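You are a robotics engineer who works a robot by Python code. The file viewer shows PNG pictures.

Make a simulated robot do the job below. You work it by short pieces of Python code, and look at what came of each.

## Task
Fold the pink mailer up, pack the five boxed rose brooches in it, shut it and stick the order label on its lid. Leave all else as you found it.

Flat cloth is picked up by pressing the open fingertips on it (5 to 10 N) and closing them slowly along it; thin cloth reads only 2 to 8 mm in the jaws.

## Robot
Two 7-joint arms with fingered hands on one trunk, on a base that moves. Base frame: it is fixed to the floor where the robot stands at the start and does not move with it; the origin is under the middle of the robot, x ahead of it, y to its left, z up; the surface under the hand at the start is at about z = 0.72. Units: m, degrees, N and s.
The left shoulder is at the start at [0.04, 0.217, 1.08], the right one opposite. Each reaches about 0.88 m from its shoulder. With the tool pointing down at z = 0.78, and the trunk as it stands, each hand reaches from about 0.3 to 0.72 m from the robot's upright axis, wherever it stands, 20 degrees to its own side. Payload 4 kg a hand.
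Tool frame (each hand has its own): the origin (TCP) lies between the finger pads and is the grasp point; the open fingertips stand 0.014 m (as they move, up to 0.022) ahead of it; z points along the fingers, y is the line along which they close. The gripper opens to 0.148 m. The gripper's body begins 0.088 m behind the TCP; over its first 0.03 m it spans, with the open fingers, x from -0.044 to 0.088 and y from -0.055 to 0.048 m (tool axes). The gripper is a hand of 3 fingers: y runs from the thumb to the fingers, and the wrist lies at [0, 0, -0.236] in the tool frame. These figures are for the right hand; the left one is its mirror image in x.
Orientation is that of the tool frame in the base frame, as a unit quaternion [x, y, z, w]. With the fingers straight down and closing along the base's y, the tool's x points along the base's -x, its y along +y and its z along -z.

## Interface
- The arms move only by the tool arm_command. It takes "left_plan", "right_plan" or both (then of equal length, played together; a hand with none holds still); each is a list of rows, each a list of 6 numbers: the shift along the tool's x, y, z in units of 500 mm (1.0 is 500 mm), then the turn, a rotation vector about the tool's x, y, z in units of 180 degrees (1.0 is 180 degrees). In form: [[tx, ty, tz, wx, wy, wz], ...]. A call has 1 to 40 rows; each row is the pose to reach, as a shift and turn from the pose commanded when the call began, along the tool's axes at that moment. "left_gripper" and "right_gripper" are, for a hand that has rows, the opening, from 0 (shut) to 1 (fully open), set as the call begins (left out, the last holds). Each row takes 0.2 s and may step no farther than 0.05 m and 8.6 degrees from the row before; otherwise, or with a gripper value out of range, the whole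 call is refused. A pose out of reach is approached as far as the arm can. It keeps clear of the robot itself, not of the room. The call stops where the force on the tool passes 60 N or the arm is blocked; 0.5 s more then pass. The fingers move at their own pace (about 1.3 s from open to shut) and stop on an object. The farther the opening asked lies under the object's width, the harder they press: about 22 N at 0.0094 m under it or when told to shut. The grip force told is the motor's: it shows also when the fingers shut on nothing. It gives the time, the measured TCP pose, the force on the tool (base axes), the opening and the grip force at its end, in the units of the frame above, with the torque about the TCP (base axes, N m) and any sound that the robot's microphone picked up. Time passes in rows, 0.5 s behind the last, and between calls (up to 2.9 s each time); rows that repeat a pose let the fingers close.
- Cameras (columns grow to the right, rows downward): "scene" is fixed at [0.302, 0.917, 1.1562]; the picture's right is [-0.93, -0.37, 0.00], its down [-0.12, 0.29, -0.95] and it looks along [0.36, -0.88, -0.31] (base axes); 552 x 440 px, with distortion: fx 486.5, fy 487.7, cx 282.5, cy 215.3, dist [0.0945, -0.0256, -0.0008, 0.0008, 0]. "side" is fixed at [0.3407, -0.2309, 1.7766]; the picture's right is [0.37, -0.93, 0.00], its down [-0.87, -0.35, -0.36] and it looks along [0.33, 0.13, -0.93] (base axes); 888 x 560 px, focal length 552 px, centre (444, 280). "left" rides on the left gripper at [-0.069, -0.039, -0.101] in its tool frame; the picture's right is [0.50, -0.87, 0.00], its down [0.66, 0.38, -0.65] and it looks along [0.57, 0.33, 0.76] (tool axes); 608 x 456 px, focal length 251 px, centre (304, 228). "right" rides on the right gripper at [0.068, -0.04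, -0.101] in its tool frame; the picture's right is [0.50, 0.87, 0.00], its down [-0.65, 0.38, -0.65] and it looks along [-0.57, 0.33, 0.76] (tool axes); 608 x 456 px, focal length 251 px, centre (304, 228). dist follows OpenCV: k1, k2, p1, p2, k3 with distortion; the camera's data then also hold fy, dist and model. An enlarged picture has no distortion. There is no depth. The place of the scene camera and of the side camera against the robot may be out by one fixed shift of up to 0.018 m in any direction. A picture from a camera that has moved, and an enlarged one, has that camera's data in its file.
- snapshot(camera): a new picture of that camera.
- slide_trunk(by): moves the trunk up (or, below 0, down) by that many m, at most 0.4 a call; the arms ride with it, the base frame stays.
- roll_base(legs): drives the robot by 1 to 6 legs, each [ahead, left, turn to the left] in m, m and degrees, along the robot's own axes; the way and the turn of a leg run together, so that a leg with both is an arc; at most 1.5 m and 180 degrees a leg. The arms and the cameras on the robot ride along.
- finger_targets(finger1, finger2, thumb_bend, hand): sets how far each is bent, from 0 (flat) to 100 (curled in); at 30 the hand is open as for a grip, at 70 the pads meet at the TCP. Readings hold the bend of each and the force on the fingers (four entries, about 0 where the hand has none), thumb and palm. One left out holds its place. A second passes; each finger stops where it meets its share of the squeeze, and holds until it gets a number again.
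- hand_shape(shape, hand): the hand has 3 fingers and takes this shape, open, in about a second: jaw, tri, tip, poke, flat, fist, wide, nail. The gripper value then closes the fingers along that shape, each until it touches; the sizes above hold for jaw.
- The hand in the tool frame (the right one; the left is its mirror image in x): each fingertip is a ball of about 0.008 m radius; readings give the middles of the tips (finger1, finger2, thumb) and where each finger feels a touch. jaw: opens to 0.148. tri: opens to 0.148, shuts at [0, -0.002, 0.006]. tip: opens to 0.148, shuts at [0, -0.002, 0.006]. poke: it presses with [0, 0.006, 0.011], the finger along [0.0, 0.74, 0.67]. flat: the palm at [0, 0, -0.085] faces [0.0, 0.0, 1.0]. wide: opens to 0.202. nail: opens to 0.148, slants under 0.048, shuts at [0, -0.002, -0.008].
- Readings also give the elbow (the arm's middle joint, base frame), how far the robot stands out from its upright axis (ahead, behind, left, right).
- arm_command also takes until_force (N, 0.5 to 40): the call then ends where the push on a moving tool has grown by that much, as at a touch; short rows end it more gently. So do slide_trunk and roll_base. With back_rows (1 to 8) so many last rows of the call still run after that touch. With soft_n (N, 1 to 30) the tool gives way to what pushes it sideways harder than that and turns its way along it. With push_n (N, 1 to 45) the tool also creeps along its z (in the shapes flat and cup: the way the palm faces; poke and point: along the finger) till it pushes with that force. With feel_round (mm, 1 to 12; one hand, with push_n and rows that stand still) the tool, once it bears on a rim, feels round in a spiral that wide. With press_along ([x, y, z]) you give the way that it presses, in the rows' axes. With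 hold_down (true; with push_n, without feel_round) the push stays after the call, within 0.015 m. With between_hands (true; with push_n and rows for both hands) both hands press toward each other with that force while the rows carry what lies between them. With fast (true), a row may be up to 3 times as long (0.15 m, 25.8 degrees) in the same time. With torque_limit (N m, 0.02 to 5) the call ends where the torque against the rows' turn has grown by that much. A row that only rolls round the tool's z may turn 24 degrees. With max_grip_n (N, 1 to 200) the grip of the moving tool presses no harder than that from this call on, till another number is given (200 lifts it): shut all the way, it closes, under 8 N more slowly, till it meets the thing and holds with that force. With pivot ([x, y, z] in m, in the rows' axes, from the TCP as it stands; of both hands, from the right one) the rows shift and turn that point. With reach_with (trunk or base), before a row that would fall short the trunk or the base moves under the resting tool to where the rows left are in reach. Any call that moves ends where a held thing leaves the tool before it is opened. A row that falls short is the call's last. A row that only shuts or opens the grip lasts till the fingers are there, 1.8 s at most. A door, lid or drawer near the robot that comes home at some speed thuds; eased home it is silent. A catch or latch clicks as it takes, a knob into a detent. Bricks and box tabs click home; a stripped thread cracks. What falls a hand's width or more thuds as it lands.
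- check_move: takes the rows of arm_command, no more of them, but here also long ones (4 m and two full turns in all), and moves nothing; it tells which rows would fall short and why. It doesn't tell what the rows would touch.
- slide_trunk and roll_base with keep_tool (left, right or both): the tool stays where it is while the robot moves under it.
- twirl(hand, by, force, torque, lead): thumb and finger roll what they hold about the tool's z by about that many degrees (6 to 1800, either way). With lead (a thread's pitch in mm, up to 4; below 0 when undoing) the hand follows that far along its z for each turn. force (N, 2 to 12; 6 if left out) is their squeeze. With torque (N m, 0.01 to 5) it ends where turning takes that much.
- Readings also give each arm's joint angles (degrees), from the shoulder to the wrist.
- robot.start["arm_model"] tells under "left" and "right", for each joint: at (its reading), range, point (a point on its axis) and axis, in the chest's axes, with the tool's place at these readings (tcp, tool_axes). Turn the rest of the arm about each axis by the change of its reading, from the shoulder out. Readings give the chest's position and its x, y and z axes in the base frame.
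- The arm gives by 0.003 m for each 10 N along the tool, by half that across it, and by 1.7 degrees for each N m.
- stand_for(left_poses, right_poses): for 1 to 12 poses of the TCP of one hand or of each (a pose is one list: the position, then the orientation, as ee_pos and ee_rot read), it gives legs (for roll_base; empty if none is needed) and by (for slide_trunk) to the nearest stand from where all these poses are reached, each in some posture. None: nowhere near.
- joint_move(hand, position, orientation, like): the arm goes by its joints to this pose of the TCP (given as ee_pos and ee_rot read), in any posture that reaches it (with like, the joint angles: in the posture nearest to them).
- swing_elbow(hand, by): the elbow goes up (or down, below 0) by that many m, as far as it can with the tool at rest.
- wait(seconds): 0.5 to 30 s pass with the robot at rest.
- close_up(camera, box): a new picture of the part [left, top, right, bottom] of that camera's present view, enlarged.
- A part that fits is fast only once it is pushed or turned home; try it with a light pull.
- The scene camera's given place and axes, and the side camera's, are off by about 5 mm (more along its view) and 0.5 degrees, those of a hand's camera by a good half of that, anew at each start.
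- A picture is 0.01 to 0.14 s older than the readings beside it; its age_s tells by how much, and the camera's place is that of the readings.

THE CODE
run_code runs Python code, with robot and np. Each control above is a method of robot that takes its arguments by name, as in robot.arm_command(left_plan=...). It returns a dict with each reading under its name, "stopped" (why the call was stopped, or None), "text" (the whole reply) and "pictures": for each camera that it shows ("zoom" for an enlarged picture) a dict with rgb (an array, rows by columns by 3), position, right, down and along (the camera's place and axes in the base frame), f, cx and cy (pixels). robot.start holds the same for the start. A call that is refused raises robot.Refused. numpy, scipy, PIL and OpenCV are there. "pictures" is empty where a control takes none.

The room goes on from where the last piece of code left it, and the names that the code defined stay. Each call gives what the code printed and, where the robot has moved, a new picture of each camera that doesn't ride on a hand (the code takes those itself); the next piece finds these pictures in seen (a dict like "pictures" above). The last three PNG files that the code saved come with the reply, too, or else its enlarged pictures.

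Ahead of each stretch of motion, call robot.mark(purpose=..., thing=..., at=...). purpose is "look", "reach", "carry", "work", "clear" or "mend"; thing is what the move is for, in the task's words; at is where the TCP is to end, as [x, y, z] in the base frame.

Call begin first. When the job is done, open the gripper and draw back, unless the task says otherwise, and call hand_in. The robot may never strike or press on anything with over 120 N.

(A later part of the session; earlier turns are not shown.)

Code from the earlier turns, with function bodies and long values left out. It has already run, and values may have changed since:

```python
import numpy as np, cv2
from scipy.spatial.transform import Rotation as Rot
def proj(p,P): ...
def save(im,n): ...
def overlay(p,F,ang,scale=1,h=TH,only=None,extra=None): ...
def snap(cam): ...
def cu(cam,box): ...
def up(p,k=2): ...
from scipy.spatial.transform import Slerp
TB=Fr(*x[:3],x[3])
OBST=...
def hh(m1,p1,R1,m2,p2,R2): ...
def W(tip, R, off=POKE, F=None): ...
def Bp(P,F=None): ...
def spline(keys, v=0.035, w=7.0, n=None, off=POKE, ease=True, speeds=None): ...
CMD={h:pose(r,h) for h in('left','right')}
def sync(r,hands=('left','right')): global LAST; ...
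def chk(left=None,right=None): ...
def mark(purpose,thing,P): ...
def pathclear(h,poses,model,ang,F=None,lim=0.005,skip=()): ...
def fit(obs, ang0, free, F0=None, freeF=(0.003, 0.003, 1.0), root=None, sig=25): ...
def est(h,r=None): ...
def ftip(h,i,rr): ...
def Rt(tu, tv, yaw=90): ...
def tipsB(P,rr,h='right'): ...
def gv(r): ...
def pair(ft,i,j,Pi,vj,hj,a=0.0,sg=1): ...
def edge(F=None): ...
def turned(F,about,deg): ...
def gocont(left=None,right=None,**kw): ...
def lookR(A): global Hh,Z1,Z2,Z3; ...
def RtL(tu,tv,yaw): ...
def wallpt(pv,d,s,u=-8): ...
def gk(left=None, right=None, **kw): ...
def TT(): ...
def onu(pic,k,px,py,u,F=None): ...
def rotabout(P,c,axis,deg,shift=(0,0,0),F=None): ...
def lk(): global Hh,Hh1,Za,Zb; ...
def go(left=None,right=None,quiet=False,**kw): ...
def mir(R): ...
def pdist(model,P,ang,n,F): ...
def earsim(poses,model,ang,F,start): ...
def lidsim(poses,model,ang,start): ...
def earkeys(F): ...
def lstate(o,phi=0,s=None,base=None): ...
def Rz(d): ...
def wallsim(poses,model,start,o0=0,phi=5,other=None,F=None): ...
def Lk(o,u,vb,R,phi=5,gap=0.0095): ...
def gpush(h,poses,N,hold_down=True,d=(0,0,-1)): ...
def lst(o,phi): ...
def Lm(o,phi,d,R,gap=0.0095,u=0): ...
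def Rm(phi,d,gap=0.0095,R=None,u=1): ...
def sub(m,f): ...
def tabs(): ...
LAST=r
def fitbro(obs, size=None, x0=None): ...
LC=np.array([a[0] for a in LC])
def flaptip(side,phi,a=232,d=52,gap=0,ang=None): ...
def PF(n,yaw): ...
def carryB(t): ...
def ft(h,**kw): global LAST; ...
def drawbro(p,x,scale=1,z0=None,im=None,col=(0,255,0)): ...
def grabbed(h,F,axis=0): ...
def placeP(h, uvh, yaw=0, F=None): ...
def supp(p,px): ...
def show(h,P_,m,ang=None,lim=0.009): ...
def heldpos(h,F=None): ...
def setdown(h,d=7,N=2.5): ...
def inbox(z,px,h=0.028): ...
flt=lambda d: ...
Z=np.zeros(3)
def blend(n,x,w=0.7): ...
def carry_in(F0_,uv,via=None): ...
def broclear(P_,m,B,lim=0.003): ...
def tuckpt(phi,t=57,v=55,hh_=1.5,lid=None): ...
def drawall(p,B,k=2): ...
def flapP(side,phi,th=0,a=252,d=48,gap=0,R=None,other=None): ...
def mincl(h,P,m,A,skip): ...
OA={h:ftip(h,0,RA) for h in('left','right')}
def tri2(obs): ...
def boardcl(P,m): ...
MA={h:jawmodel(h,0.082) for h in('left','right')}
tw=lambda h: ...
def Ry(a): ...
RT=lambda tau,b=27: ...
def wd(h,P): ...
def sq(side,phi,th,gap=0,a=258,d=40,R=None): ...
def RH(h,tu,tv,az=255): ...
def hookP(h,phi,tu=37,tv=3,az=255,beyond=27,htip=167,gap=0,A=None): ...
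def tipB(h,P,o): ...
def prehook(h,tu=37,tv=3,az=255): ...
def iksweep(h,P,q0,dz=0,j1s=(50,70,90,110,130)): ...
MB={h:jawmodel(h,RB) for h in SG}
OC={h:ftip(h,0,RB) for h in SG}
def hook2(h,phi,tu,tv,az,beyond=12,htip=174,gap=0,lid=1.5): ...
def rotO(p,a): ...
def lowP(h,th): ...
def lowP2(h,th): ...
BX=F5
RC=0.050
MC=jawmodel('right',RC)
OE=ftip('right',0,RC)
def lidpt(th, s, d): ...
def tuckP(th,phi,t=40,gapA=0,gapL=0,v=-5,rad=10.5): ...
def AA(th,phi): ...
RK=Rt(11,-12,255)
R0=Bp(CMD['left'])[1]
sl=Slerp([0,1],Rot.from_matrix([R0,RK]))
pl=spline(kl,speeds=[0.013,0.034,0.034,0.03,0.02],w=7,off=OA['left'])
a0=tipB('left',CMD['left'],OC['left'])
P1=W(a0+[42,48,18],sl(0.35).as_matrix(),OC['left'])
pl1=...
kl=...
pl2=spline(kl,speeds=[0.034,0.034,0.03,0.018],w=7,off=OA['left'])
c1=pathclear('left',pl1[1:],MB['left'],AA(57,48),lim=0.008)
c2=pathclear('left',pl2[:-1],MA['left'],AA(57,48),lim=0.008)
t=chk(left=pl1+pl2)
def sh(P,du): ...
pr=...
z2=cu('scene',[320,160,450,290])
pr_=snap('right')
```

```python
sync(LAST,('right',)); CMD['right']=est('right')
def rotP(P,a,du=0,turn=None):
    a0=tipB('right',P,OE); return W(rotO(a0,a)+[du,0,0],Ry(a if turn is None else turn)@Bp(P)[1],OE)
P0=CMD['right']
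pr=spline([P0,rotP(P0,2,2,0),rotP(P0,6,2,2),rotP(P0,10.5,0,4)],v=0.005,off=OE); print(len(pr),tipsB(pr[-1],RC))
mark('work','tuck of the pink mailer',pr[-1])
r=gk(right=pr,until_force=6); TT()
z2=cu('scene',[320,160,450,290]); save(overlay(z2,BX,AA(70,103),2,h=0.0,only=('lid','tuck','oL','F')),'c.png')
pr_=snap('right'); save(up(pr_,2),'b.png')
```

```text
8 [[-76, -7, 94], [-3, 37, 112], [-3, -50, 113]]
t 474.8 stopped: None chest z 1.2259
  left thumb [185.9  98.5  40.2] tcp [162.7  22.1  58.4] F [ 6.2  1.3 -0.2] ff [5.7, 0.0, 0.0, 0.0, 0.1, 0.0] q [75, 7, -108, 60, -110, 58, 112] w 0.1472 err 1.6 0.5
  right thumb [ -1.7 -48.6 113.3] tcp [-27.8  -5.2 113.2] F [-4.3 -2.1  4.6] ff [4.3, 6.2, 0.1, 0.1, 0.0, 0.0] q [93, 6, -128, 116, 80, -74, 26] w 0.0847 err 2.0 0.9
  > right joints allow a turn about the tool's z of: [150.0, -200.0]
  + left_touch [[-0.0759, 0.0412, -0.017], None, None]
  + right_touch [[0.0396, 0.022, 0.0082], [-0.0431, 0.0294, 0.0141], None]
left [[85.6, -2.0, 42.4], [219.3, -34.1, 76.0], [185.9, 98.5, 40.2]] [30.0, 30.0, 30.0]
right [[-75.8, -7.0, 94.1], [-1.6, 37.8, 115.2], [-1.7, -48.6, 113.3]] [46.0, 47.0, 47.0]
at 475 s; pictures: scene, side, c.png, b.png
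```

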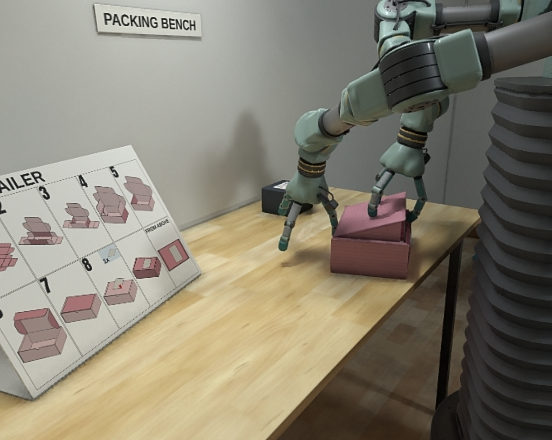

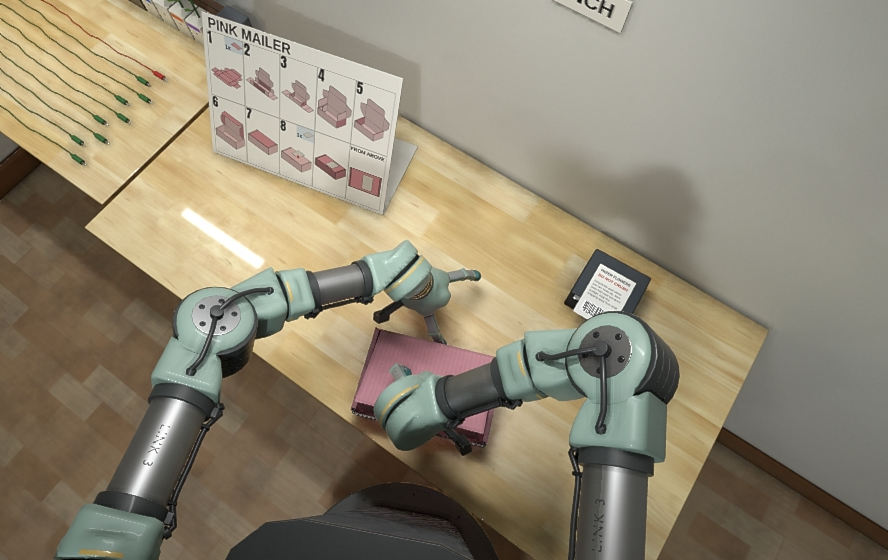

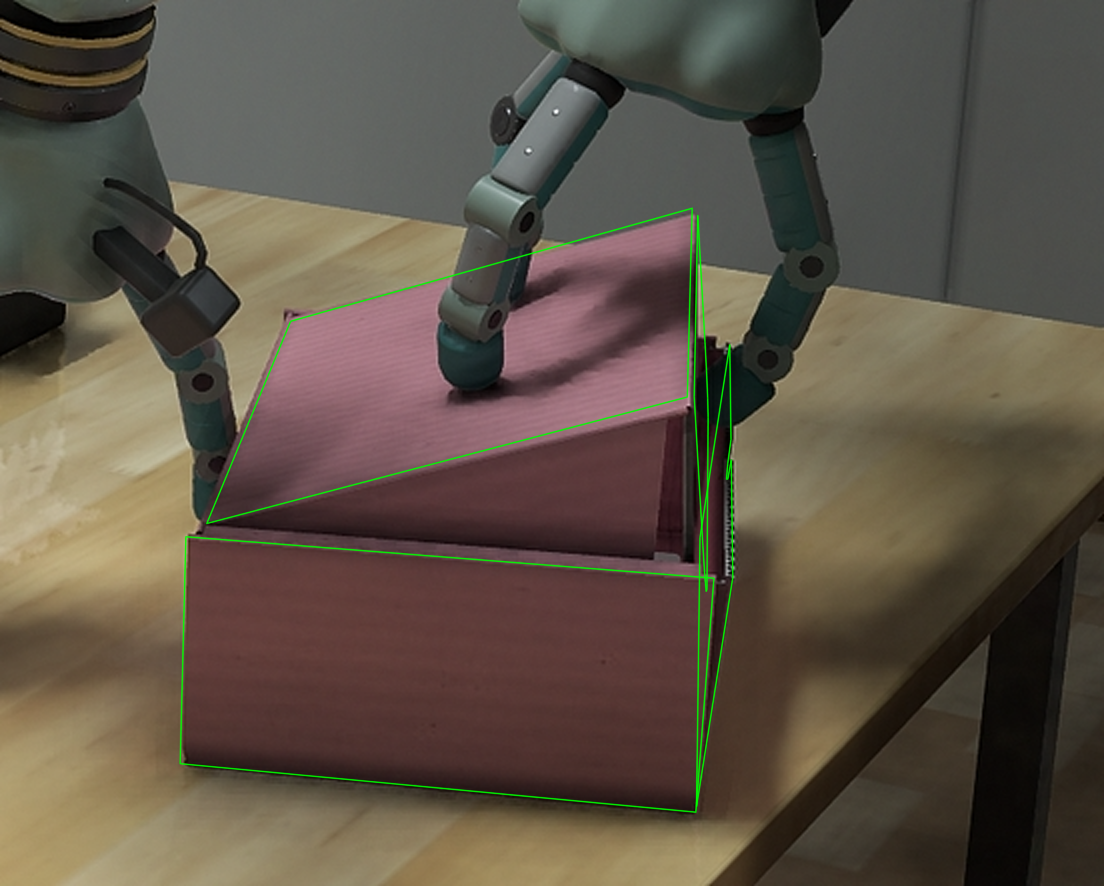

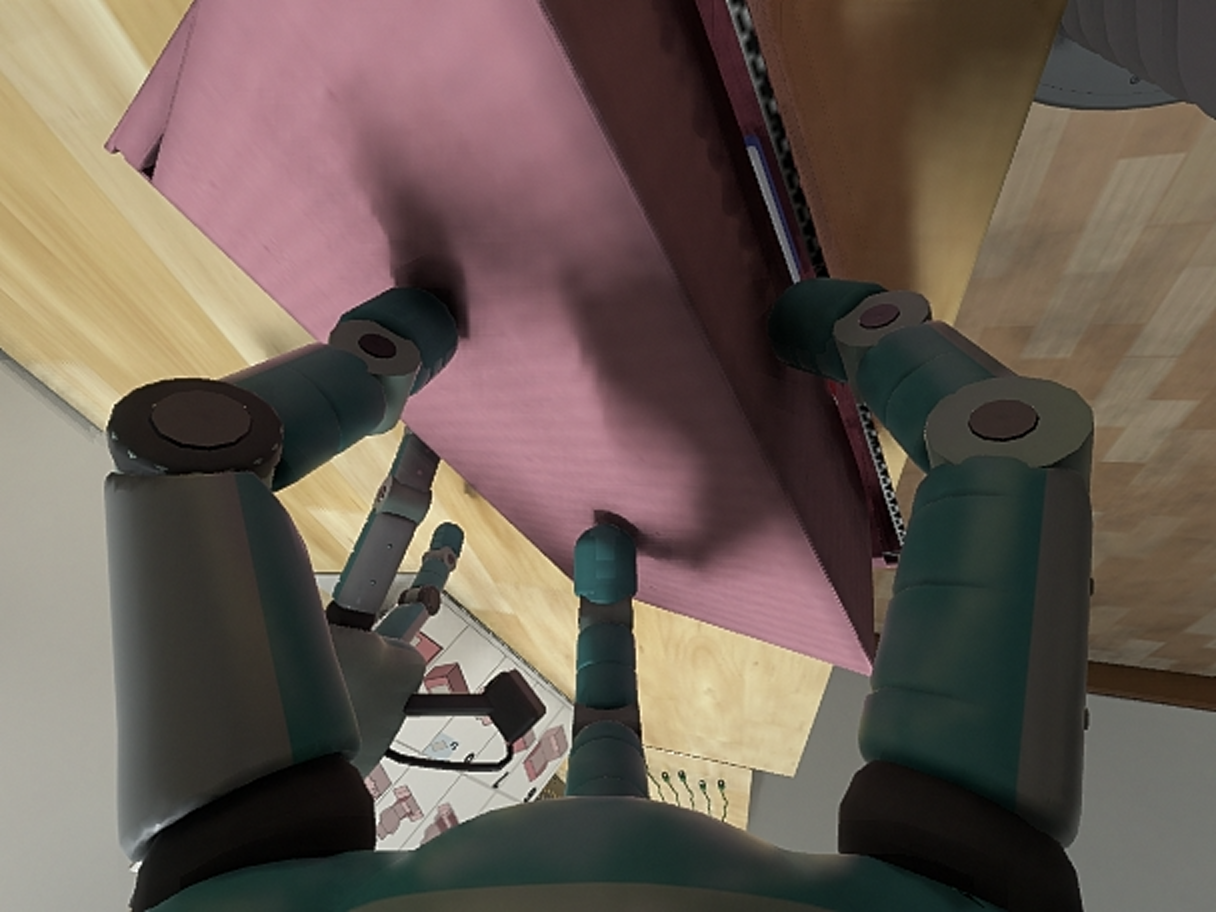

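```python
sync(LAST,('right',)); CMD['right']=est('right')
OL=(ftip('right',1,RC)+ftip('right',2,RC))/2
def lidP(th,s,tau,gap=0,v=-5): return W(lidpt(th,s,-10.8-gap)+[0,v,0],Rt(tau,0,120),OL)
print(tipB('right',CMD['right'],OL))
keys=[CMD['right'],lidP(71,95,13,1.5),lidP(71,116,9,1.5),lidP(80,119,7),lidP(90,119,4)]
pr=spline(keys,speeds=[0.007,0.009,0.005,0.005],off=OL); print(len(pr),[tipsB(P,RC) for P in keys[1:]])
print({k:v for k,v in pathclear('right',pr,MC,AA(90,90),lim=0.006).items() if k.startswith('F')},chk(right=pr)[:40])
mark('work','lid of the pink mailer',pr[-1])
r=gk(right=pr,until_force=12); TT()
z2=cu('scene',[320,160,450,290]); save(overlay(z2,BX,AA(90,90),2,h=0.0,only=('lid',)),'c.png')
pr_=snap('right'); save(up(pr_,2),'b.png')
```

```text
[ -1.28306488  -4.85534552 112.3488318 ]
15 [[[-86, -5, 101], [-13, 38, 118], [-13, -48, 118]], [[-107, -5, 113], [-33, 38, 124], [-33, -48, 125]], [[-117, -5, 97], [-43, 38, 106], [-43, -48, 106]], [[-121, -5, 81], [-46, 38, 86], [-46, -48, 86]]]
{} every row is in reach
right fingertips a
t 478.9 stopped: None chest z 1.2259
  left thumb [185.9  97.9  40.6] tcp [162.4  21.6  58.8] F [ 1.  -0.4 -0.2] ff [0.1, 0.0, 0.0, 0.0, 0.0, 0.0] q [75, 8, -108, 61, -111, 58, 112] w 0.1472 err 2.1 0.5
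  right thumb [-44.5 -49.9  85.6] tcp [-70.3  -6.4  90.4] F [ 0.6 -0.8  3. ] ff [0.1, 2.9, 0.0, 0.0, 0.1, 0.0] q [90, 7, -127, 114, 87, -69, 18] w 0.0834 err 2.1 0.2
  > right joints allow a turn about the tool's z of: [150.0, -190.0]
  + right_touch [None, [-0.0407, 0.0314, 0.0149], None]
left [[85.2, -2.3, 42.9], [218.8, -34.9, 76.3], [185.9, 97.9, 40.6]] [30.0, 30.0, 30.0]
right [[-119.6, -6.7, 80.8], [-45.8, 37.6, 86.1], [-44.5, -49.9, 85.6]] [48.0, 47.0, 47.0]
at 479 s; pictures: scene, side, c.png, b.png
```

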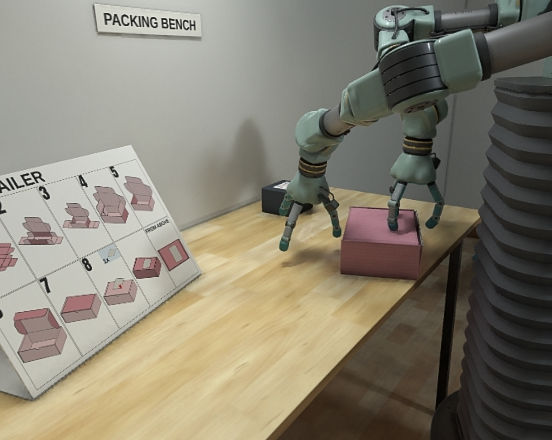

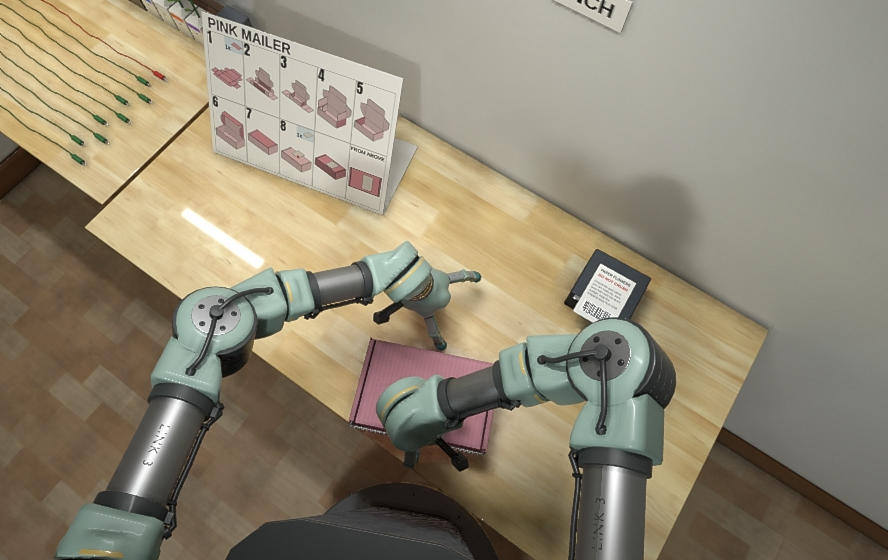

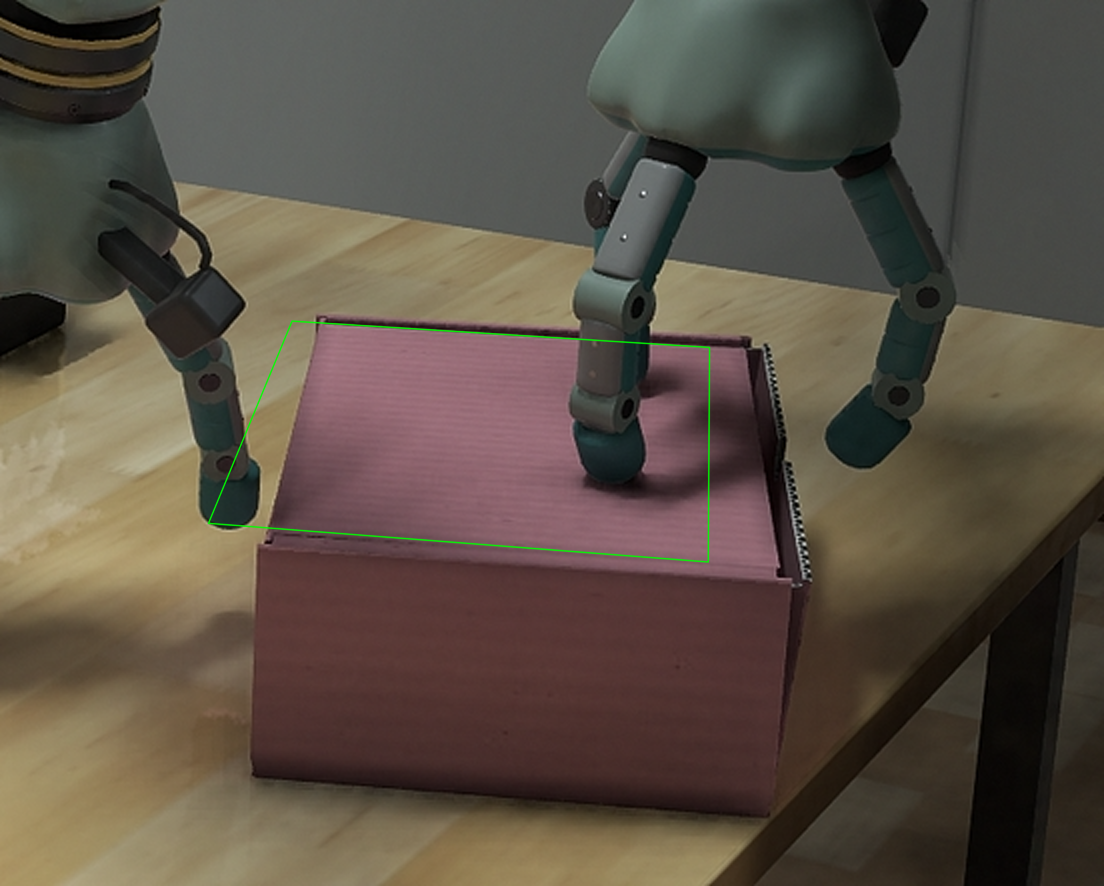

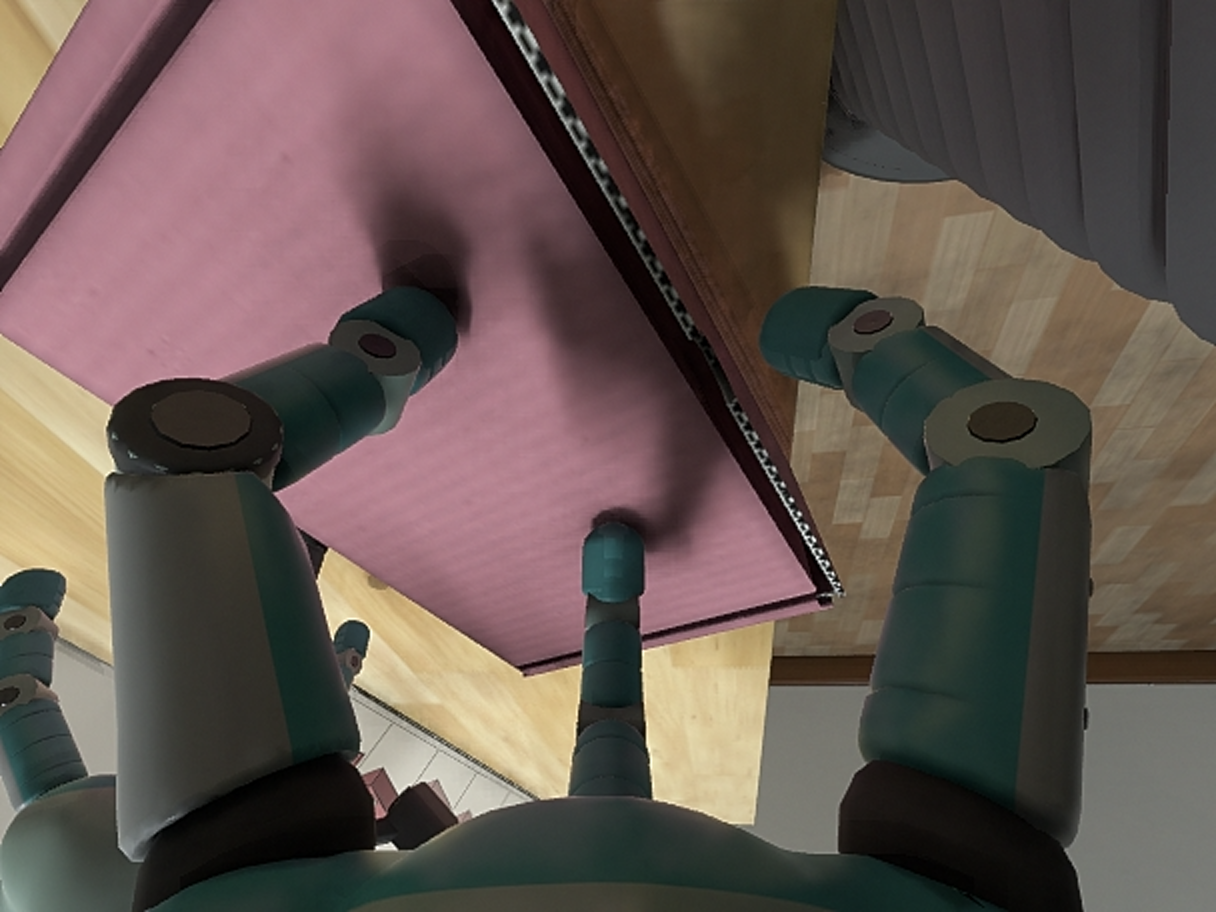

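```python
obs=[(z2,2,'base',76.3,120,0,252,776),(z2,2,'base',-76.3,120,0,770,815),(z2,2,'lid',150,108.7,0,270,533),(z2,2,'lid',298.5,108.7,0,777,570),(z2,2,'lid',150,-108.7,0,318,324),(z2,2,'lid',298.5,-108.7,0,747,350),(z2,2,'F',-150.6,117,1.5,806,584),(z2,2,'F',-150.6,-117,1.5,767,346)]
z=cu('side',[310,260,560,460]); save(up(z,1.5),'a.png')
F6,A6,_=fit(obs,AA(90,90),['B','lid','F'],freeF=(0.05,0.002,10))
sync(LAST,('right',)); CMD['right']=est('right'); l0=tipB('right',CMD['right'],OL)
pr=spline([CMD['right'],W(l0+[0,0,-1],Rt(9,0,120),OL),W(l0+[0,0,-2.5],Rt(14,0,120),OL),W(l0+[0,0,-8],Rt(14,0,120),OL)],speeds=[0.01,0.01,0.0015],w=3,off=OL,ease=False); print(len(pr),tipsB(pr[-1],RC))
mark('work','lid of the pink mailer',pr[-1])
r=gk(right=pr,until_force=6); TT()
z2=cu('scene',[320,160,450,290]); save(up(z2,2),'c.png')
```

```text
shift [-17.8   1.4   0. ] turn 1.98 {'B': 91.3, 'lid': 89.1, 'fR': 90.0, 'F': 85.5, 'eFR': 90.0, 'eBR': 90.0, 'eFL': 90.0, 'eBL': 90.0, 'oR': 90.0, 'sR': 82.0, 'iR': 98.0, 'oL': 90.0, 'sL': 80.0, 'iL': 100.0, 'fL': 90.0, 'tuck': 90.0} res mm [0.6, 0.8, -1.0, 1.4, 0.2, -0.2, -0.3, -0.5, 2.1, 0.8, -1.1, 0.3, 0.2, -0.8, -0.1, -0.0]
8 [[-118, -6, 59], [-45, 37, 77], [-45, -50, 77]]
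  >> stopped in row 8 (right hand): the force on the tool changed by as much as was asked; the commanded pose now lies on the row's line, as far along as the tool got
t 481.0 stopped: stopped in row 8 (right hand): the force on the tool changed by as much as was asked; the commanded pose now lies on the row's line, as far along as the tool got chest z 1.2265
  left thumb [185.6  98.   40.3] tcp [162.1  21.7  58.7] F [0.8 0.6 0. ] ff [0.0, 0.0, 0.0, 0.1, 0.1, 0.1] q [75, 7, -108, 60, -110, 58, 112] w 0.1472 err 1.9 0.5
  right thumb [-47.3 -48.2  83.7] tcp [-73.6  -4.8  84.5] F [-1.2  0.1  2. ] ff [0.1, 2.6, 0.1, 0.0, 0.0, 0.1] q [89, 4, -130, 120, 75, -77, 36] w 0.0838 err 0.0 0.0
  > right joints allow a turn about the tool's z of: [140.0, -210.0]
  > stopped in row 8 (right hand): the force on the tool changed by as much as was asked; the commanded pose now lies on the row's line, as far along as the tool got
  + right_touch [None, [-0.0432, 0.0304, 0.0148], None]
left [[84.8, -2.1, 42.8], [218.4, -34.8, 76.2], [185.6, 98.0, 40.3]] [30.0, 30.0, 30.0]
right [[-120.5, -5.1, 66.6], [-47.0, 39.6, 84.8], [-47.3, -48.2, 83.7]] [48.0, 47.0, 47.0]
at 481 s; pictures: scene, side, a.png, c.png
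```

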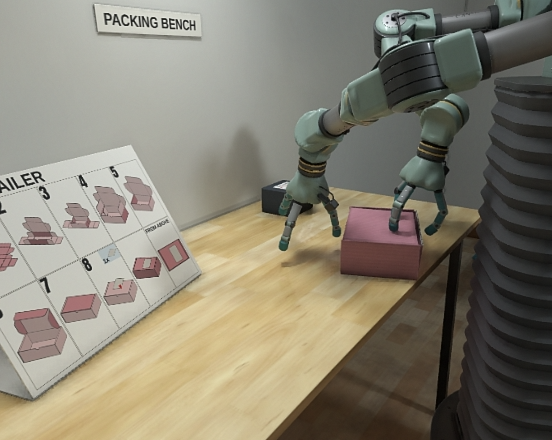

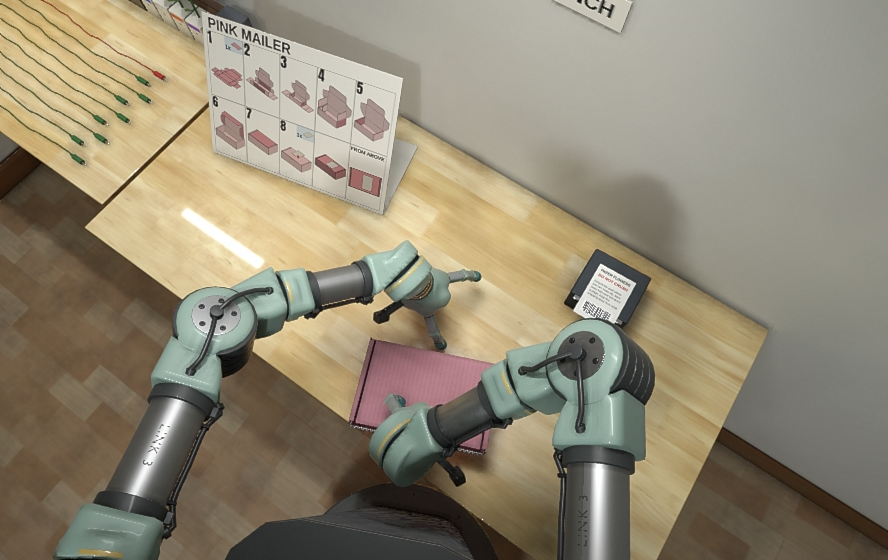

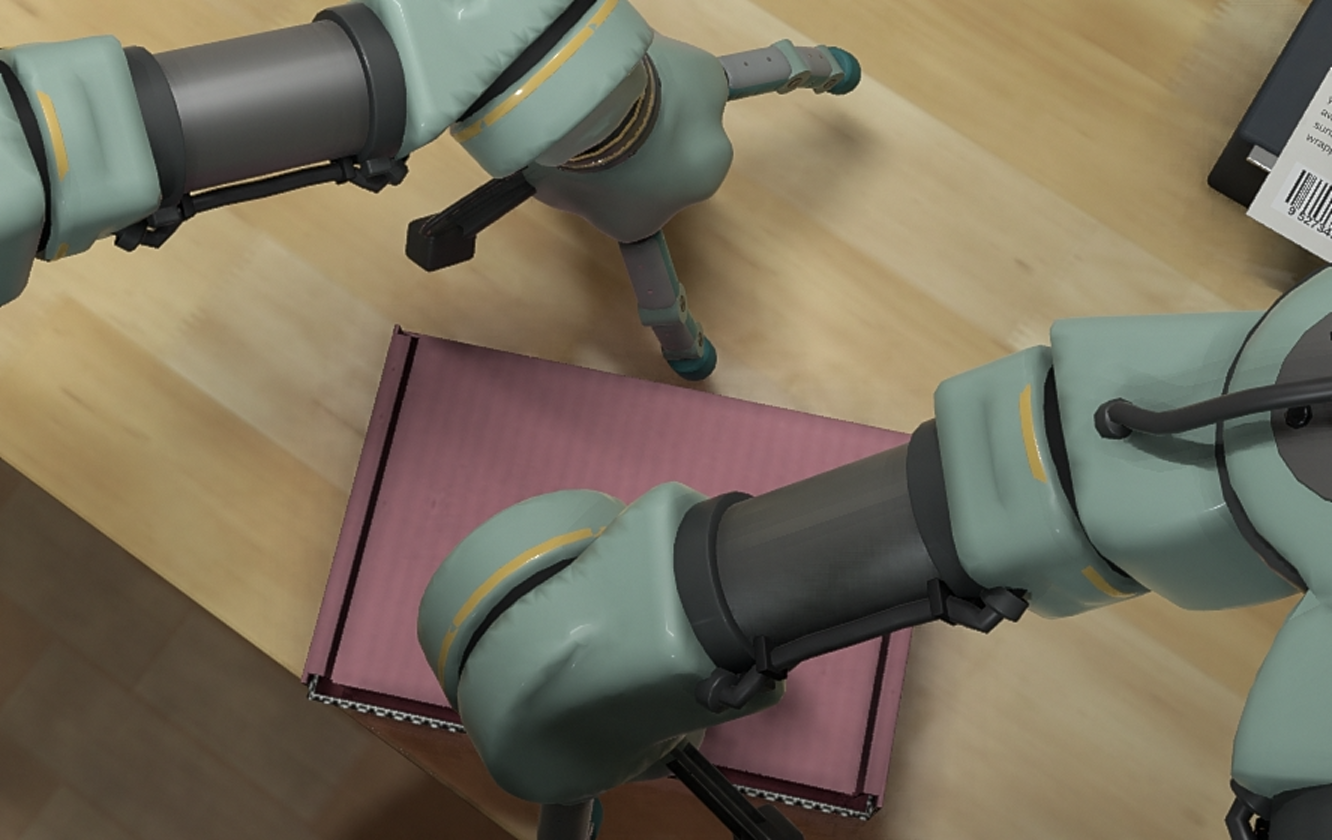

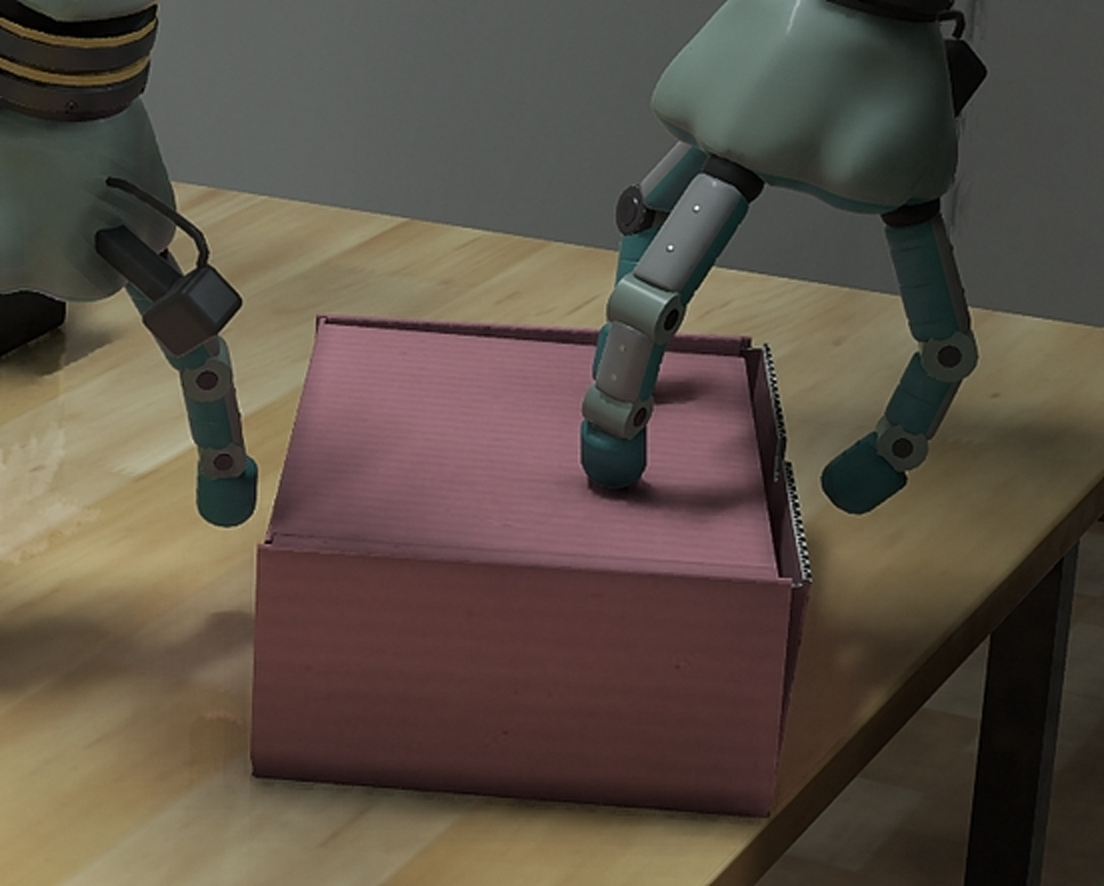

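```python
sync(LAST)
l0=tipB('right',CMD['right'],OL); Rr=Bp(CMD['right'])[1]
pr=[CMD['right']]*3+spline([CMD['right'],W(l0+[92,0,0],Rr,OL)],v=0.011,off=OL)
pl=spline([CMD['left'],W((168,50,118),Rt(12,-16,255),Z),W((155,135,135),Rt(12,-20,255),Z)],v=0.02,off=Z)
print(len(pl),len(pr),chk(pl,pr)[:30])
mark('carry','pink mailer (back from the table edge)',pr[-1])
r=gk(pl,pr,left_gripper=gv(0.026)); TT()
z=cu('side',[330,220,580,420]); save(up(z,1.5),'a.png')
z2=cu('scene',[270,160,410,290]); save(up(z2,2),'c.png')
```

```text
10 14 every row is in reach
left fin
t 484.9 stopped: None chest z 1.2254
  left thumb [164.2 157.  123. ] tcp [155.1 135.4 135.8] F [ 0.  -0.6  0.1] ff [0.1, 0.0, 0.1, 0.1, 0.1, 0.0] q [80, 30, -102, 79, -104, 57, 103] w 0.0358 err 0.9 0.3
  right thumb [ 45.  -47.2  84.1] tcp [18.7 -3.8 84.9] F [-2.4 -0.7  4.4] ff [1.8, 4.9, 0.0, 0.1, 0.0, 0.1] q [88, 10, -125, 104, 81, -71, 11] w 0.0842 err 1.2 0.2
  > left joints allow a turn about the tool's z of: [270.0, -70.0]
  > right joints allow a turn about the tool's z of: [160.0, -180.0]
  + right_touch [[0.0381, 0.0237, 0.0089], [-0.0418, 0.0302, 0.0151], None]
left [[132.1, 126.5, 127.9], [174.5, 116.6, 140.1], [164.2, 157.0, 123.0]] [60.0, 60.0, 60.0]
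right [[-28.8, -3.6, 66.6], [45.4, 40.6, 85.3], [45.0, -47.2, 84.1]] [47.0, 47.0, 47.0]
at 485 s; pictures: scene, side, a.png, c.png
```

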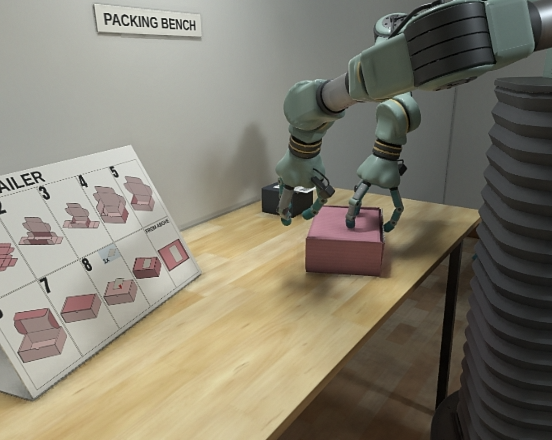

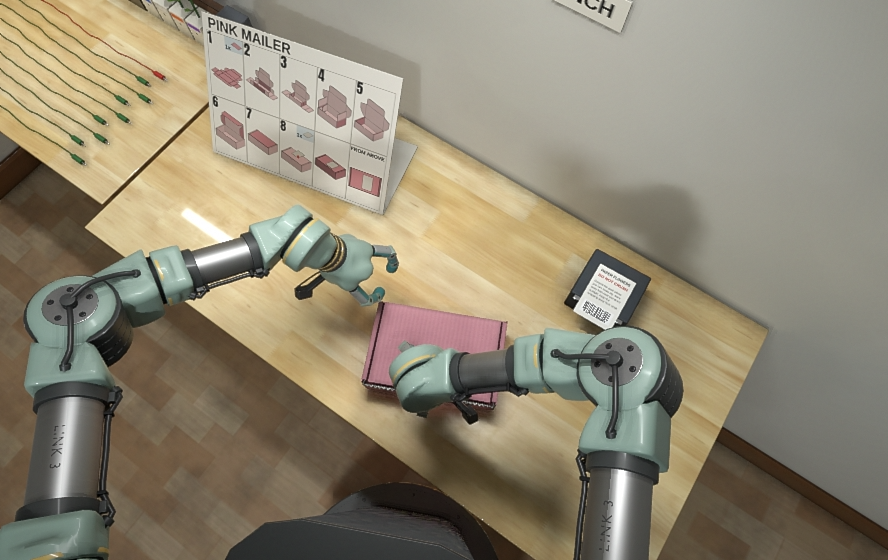

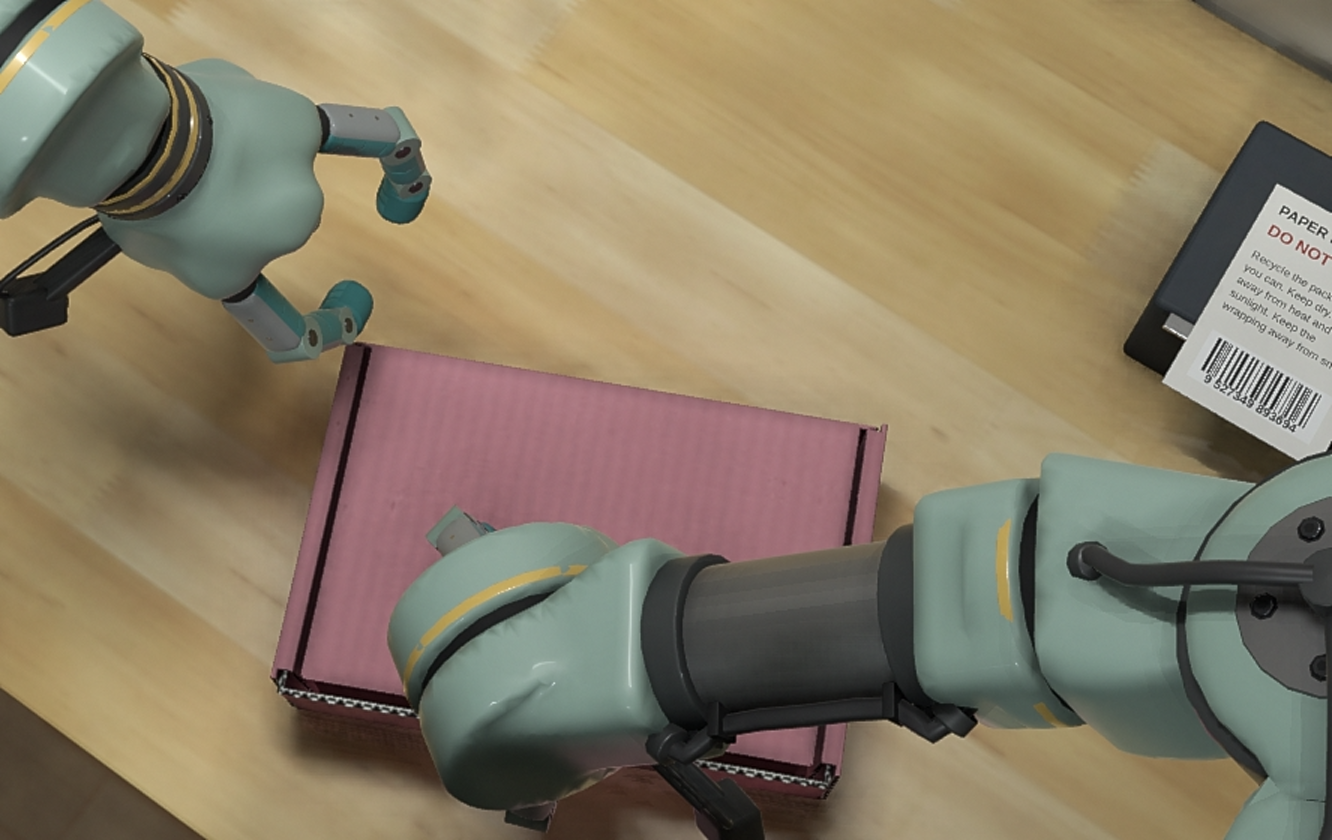

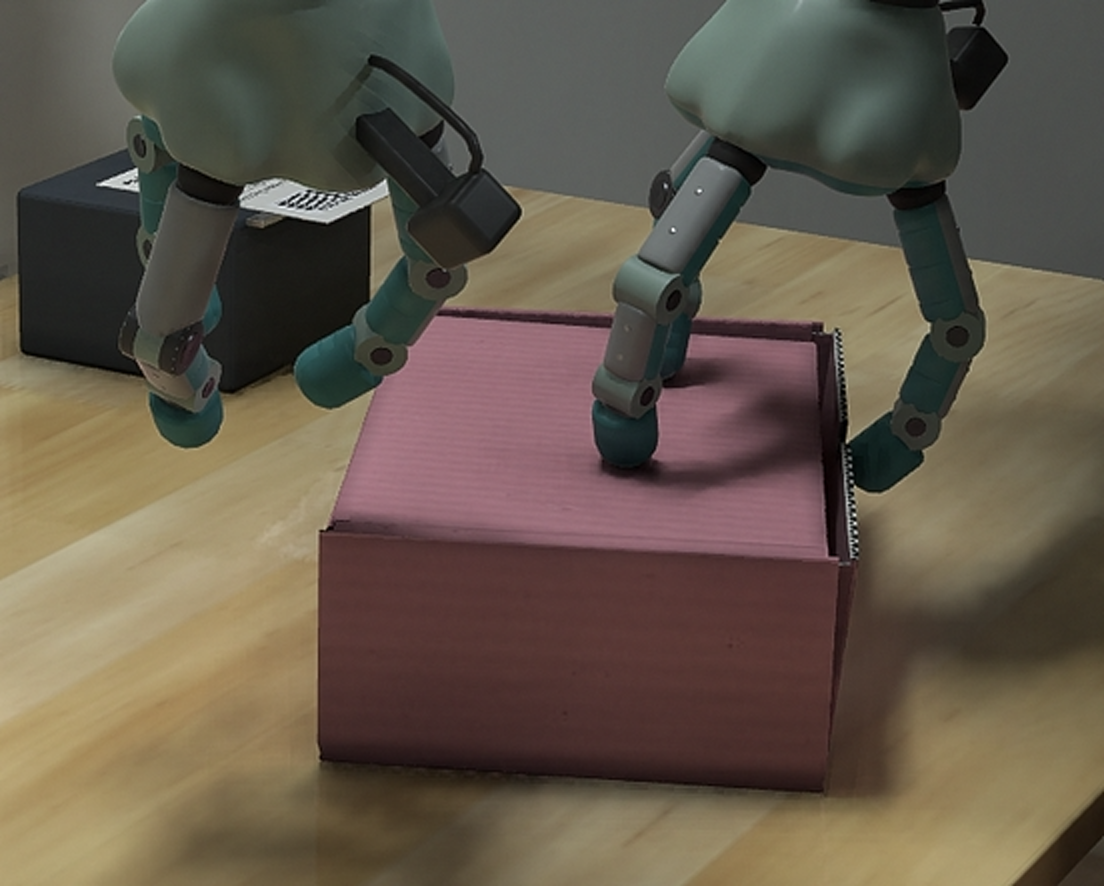

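```python
obs=[(z2,2,'base',76.3,120,0,319,759),(z2,2,'base',-76.3,120,0,826,793),(z2,2,'F',-150.6,117,1.5,853,562),(z2,2,'F',-150.6,-117,1.5,838,331),(z,1.5,'F',-150.6,117,1.5,279,691),(z,1.5,'F',-150.6,-117,1.5,830,786),(z,1.5,'lid',150,108.7,0,372,347),(z,1.5,'lid',150,-108.7,0,860,427),(z,1.5,'lid',298.5,108.7,0,305,678),(z2,2,'lid',298.5,-108.7,0,815,343)]
F7,A7,_=fit(obs,A6,['B','lid','F'],F0=F6,freeF=(0.1,0.05,10)); print(F7.o,F7.a)
print(LC,(TB.l(np.array(LC))*1000).round(1),OBST['disp'],OBST['label'])
zl=cu('side',[560,240,660,340]); im=up(zl,1.5)
for q in LC:
    c=proj(zl,np.array(q))*1.5; cv2.drawMarker(im,(int(c[0]),int(c[1])),(0,255,0),cv2.MARKER_CROSS,14,1)
save(im,'a.png')
zs=cu('scene',[255,170,325,225]); im=up(zs,2)
for q in LC:
    c=proj(zs,np.array(q))*2; cv2.drawMarker(im,(int(c[0]),int(c[1])),(0,255,0),cv2.MARKER_CROSS,14,1)
save(im,'b.png')
zb=cu('side',[275,125,400,215]); save(up(zb,1.3),'c.png')
```

```text
shift [77.8 -1.3  0. ] turn 2.22 {'B': 91.7, 'lid': 89.9, 'fR': 90.0, 'F': 85.4, 'eFR': 90.0, 'eBR': 90.0, 'eFL': 90.0, 'eBL': 90.0, 'oR': 90.0, 'sR': 82.0, 'iR': 98.0, 'oL': 90.0, 'sL': 80.0, 'iL': 100.0, 'fL': 90.0, 'tuck': 90.0} res mm [1.1, 0.6, -1.5, -0.0, 0.6, -1.1, -0.6, -0.5, 0.4, -0.1, -0.8, 0.2, 1.6, 0.5, -0.6, 0.3, -0.4, -0.4, -0.3, 0.1]
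[ 0.56686303 -0.13999248  0.71928545] 11.99673247988267
[[ 0.84348686 -0.36993255  0.79581221]
 [ 0.82945817 -0.44413482  0.79581434]
 [ 0.71854303 -0.42369741  0.79432331]
 [ 0.73256378 -0.3492957   0.79419759]] [[ 395.4 -201.7   76.5]
 [ 398.2 -277.2   76.5]
 [ 285.5 -282.    75. ]
 [ 282.6 -206.3   74.9]] ([0.312, -0.301, 0], [0.427, -0.179, 0.075]) ([0.281, -0.283, 0.072], [0.4, -0.2, 0.078])
at 485 s; pictures: a.png, b.png, c.png
```

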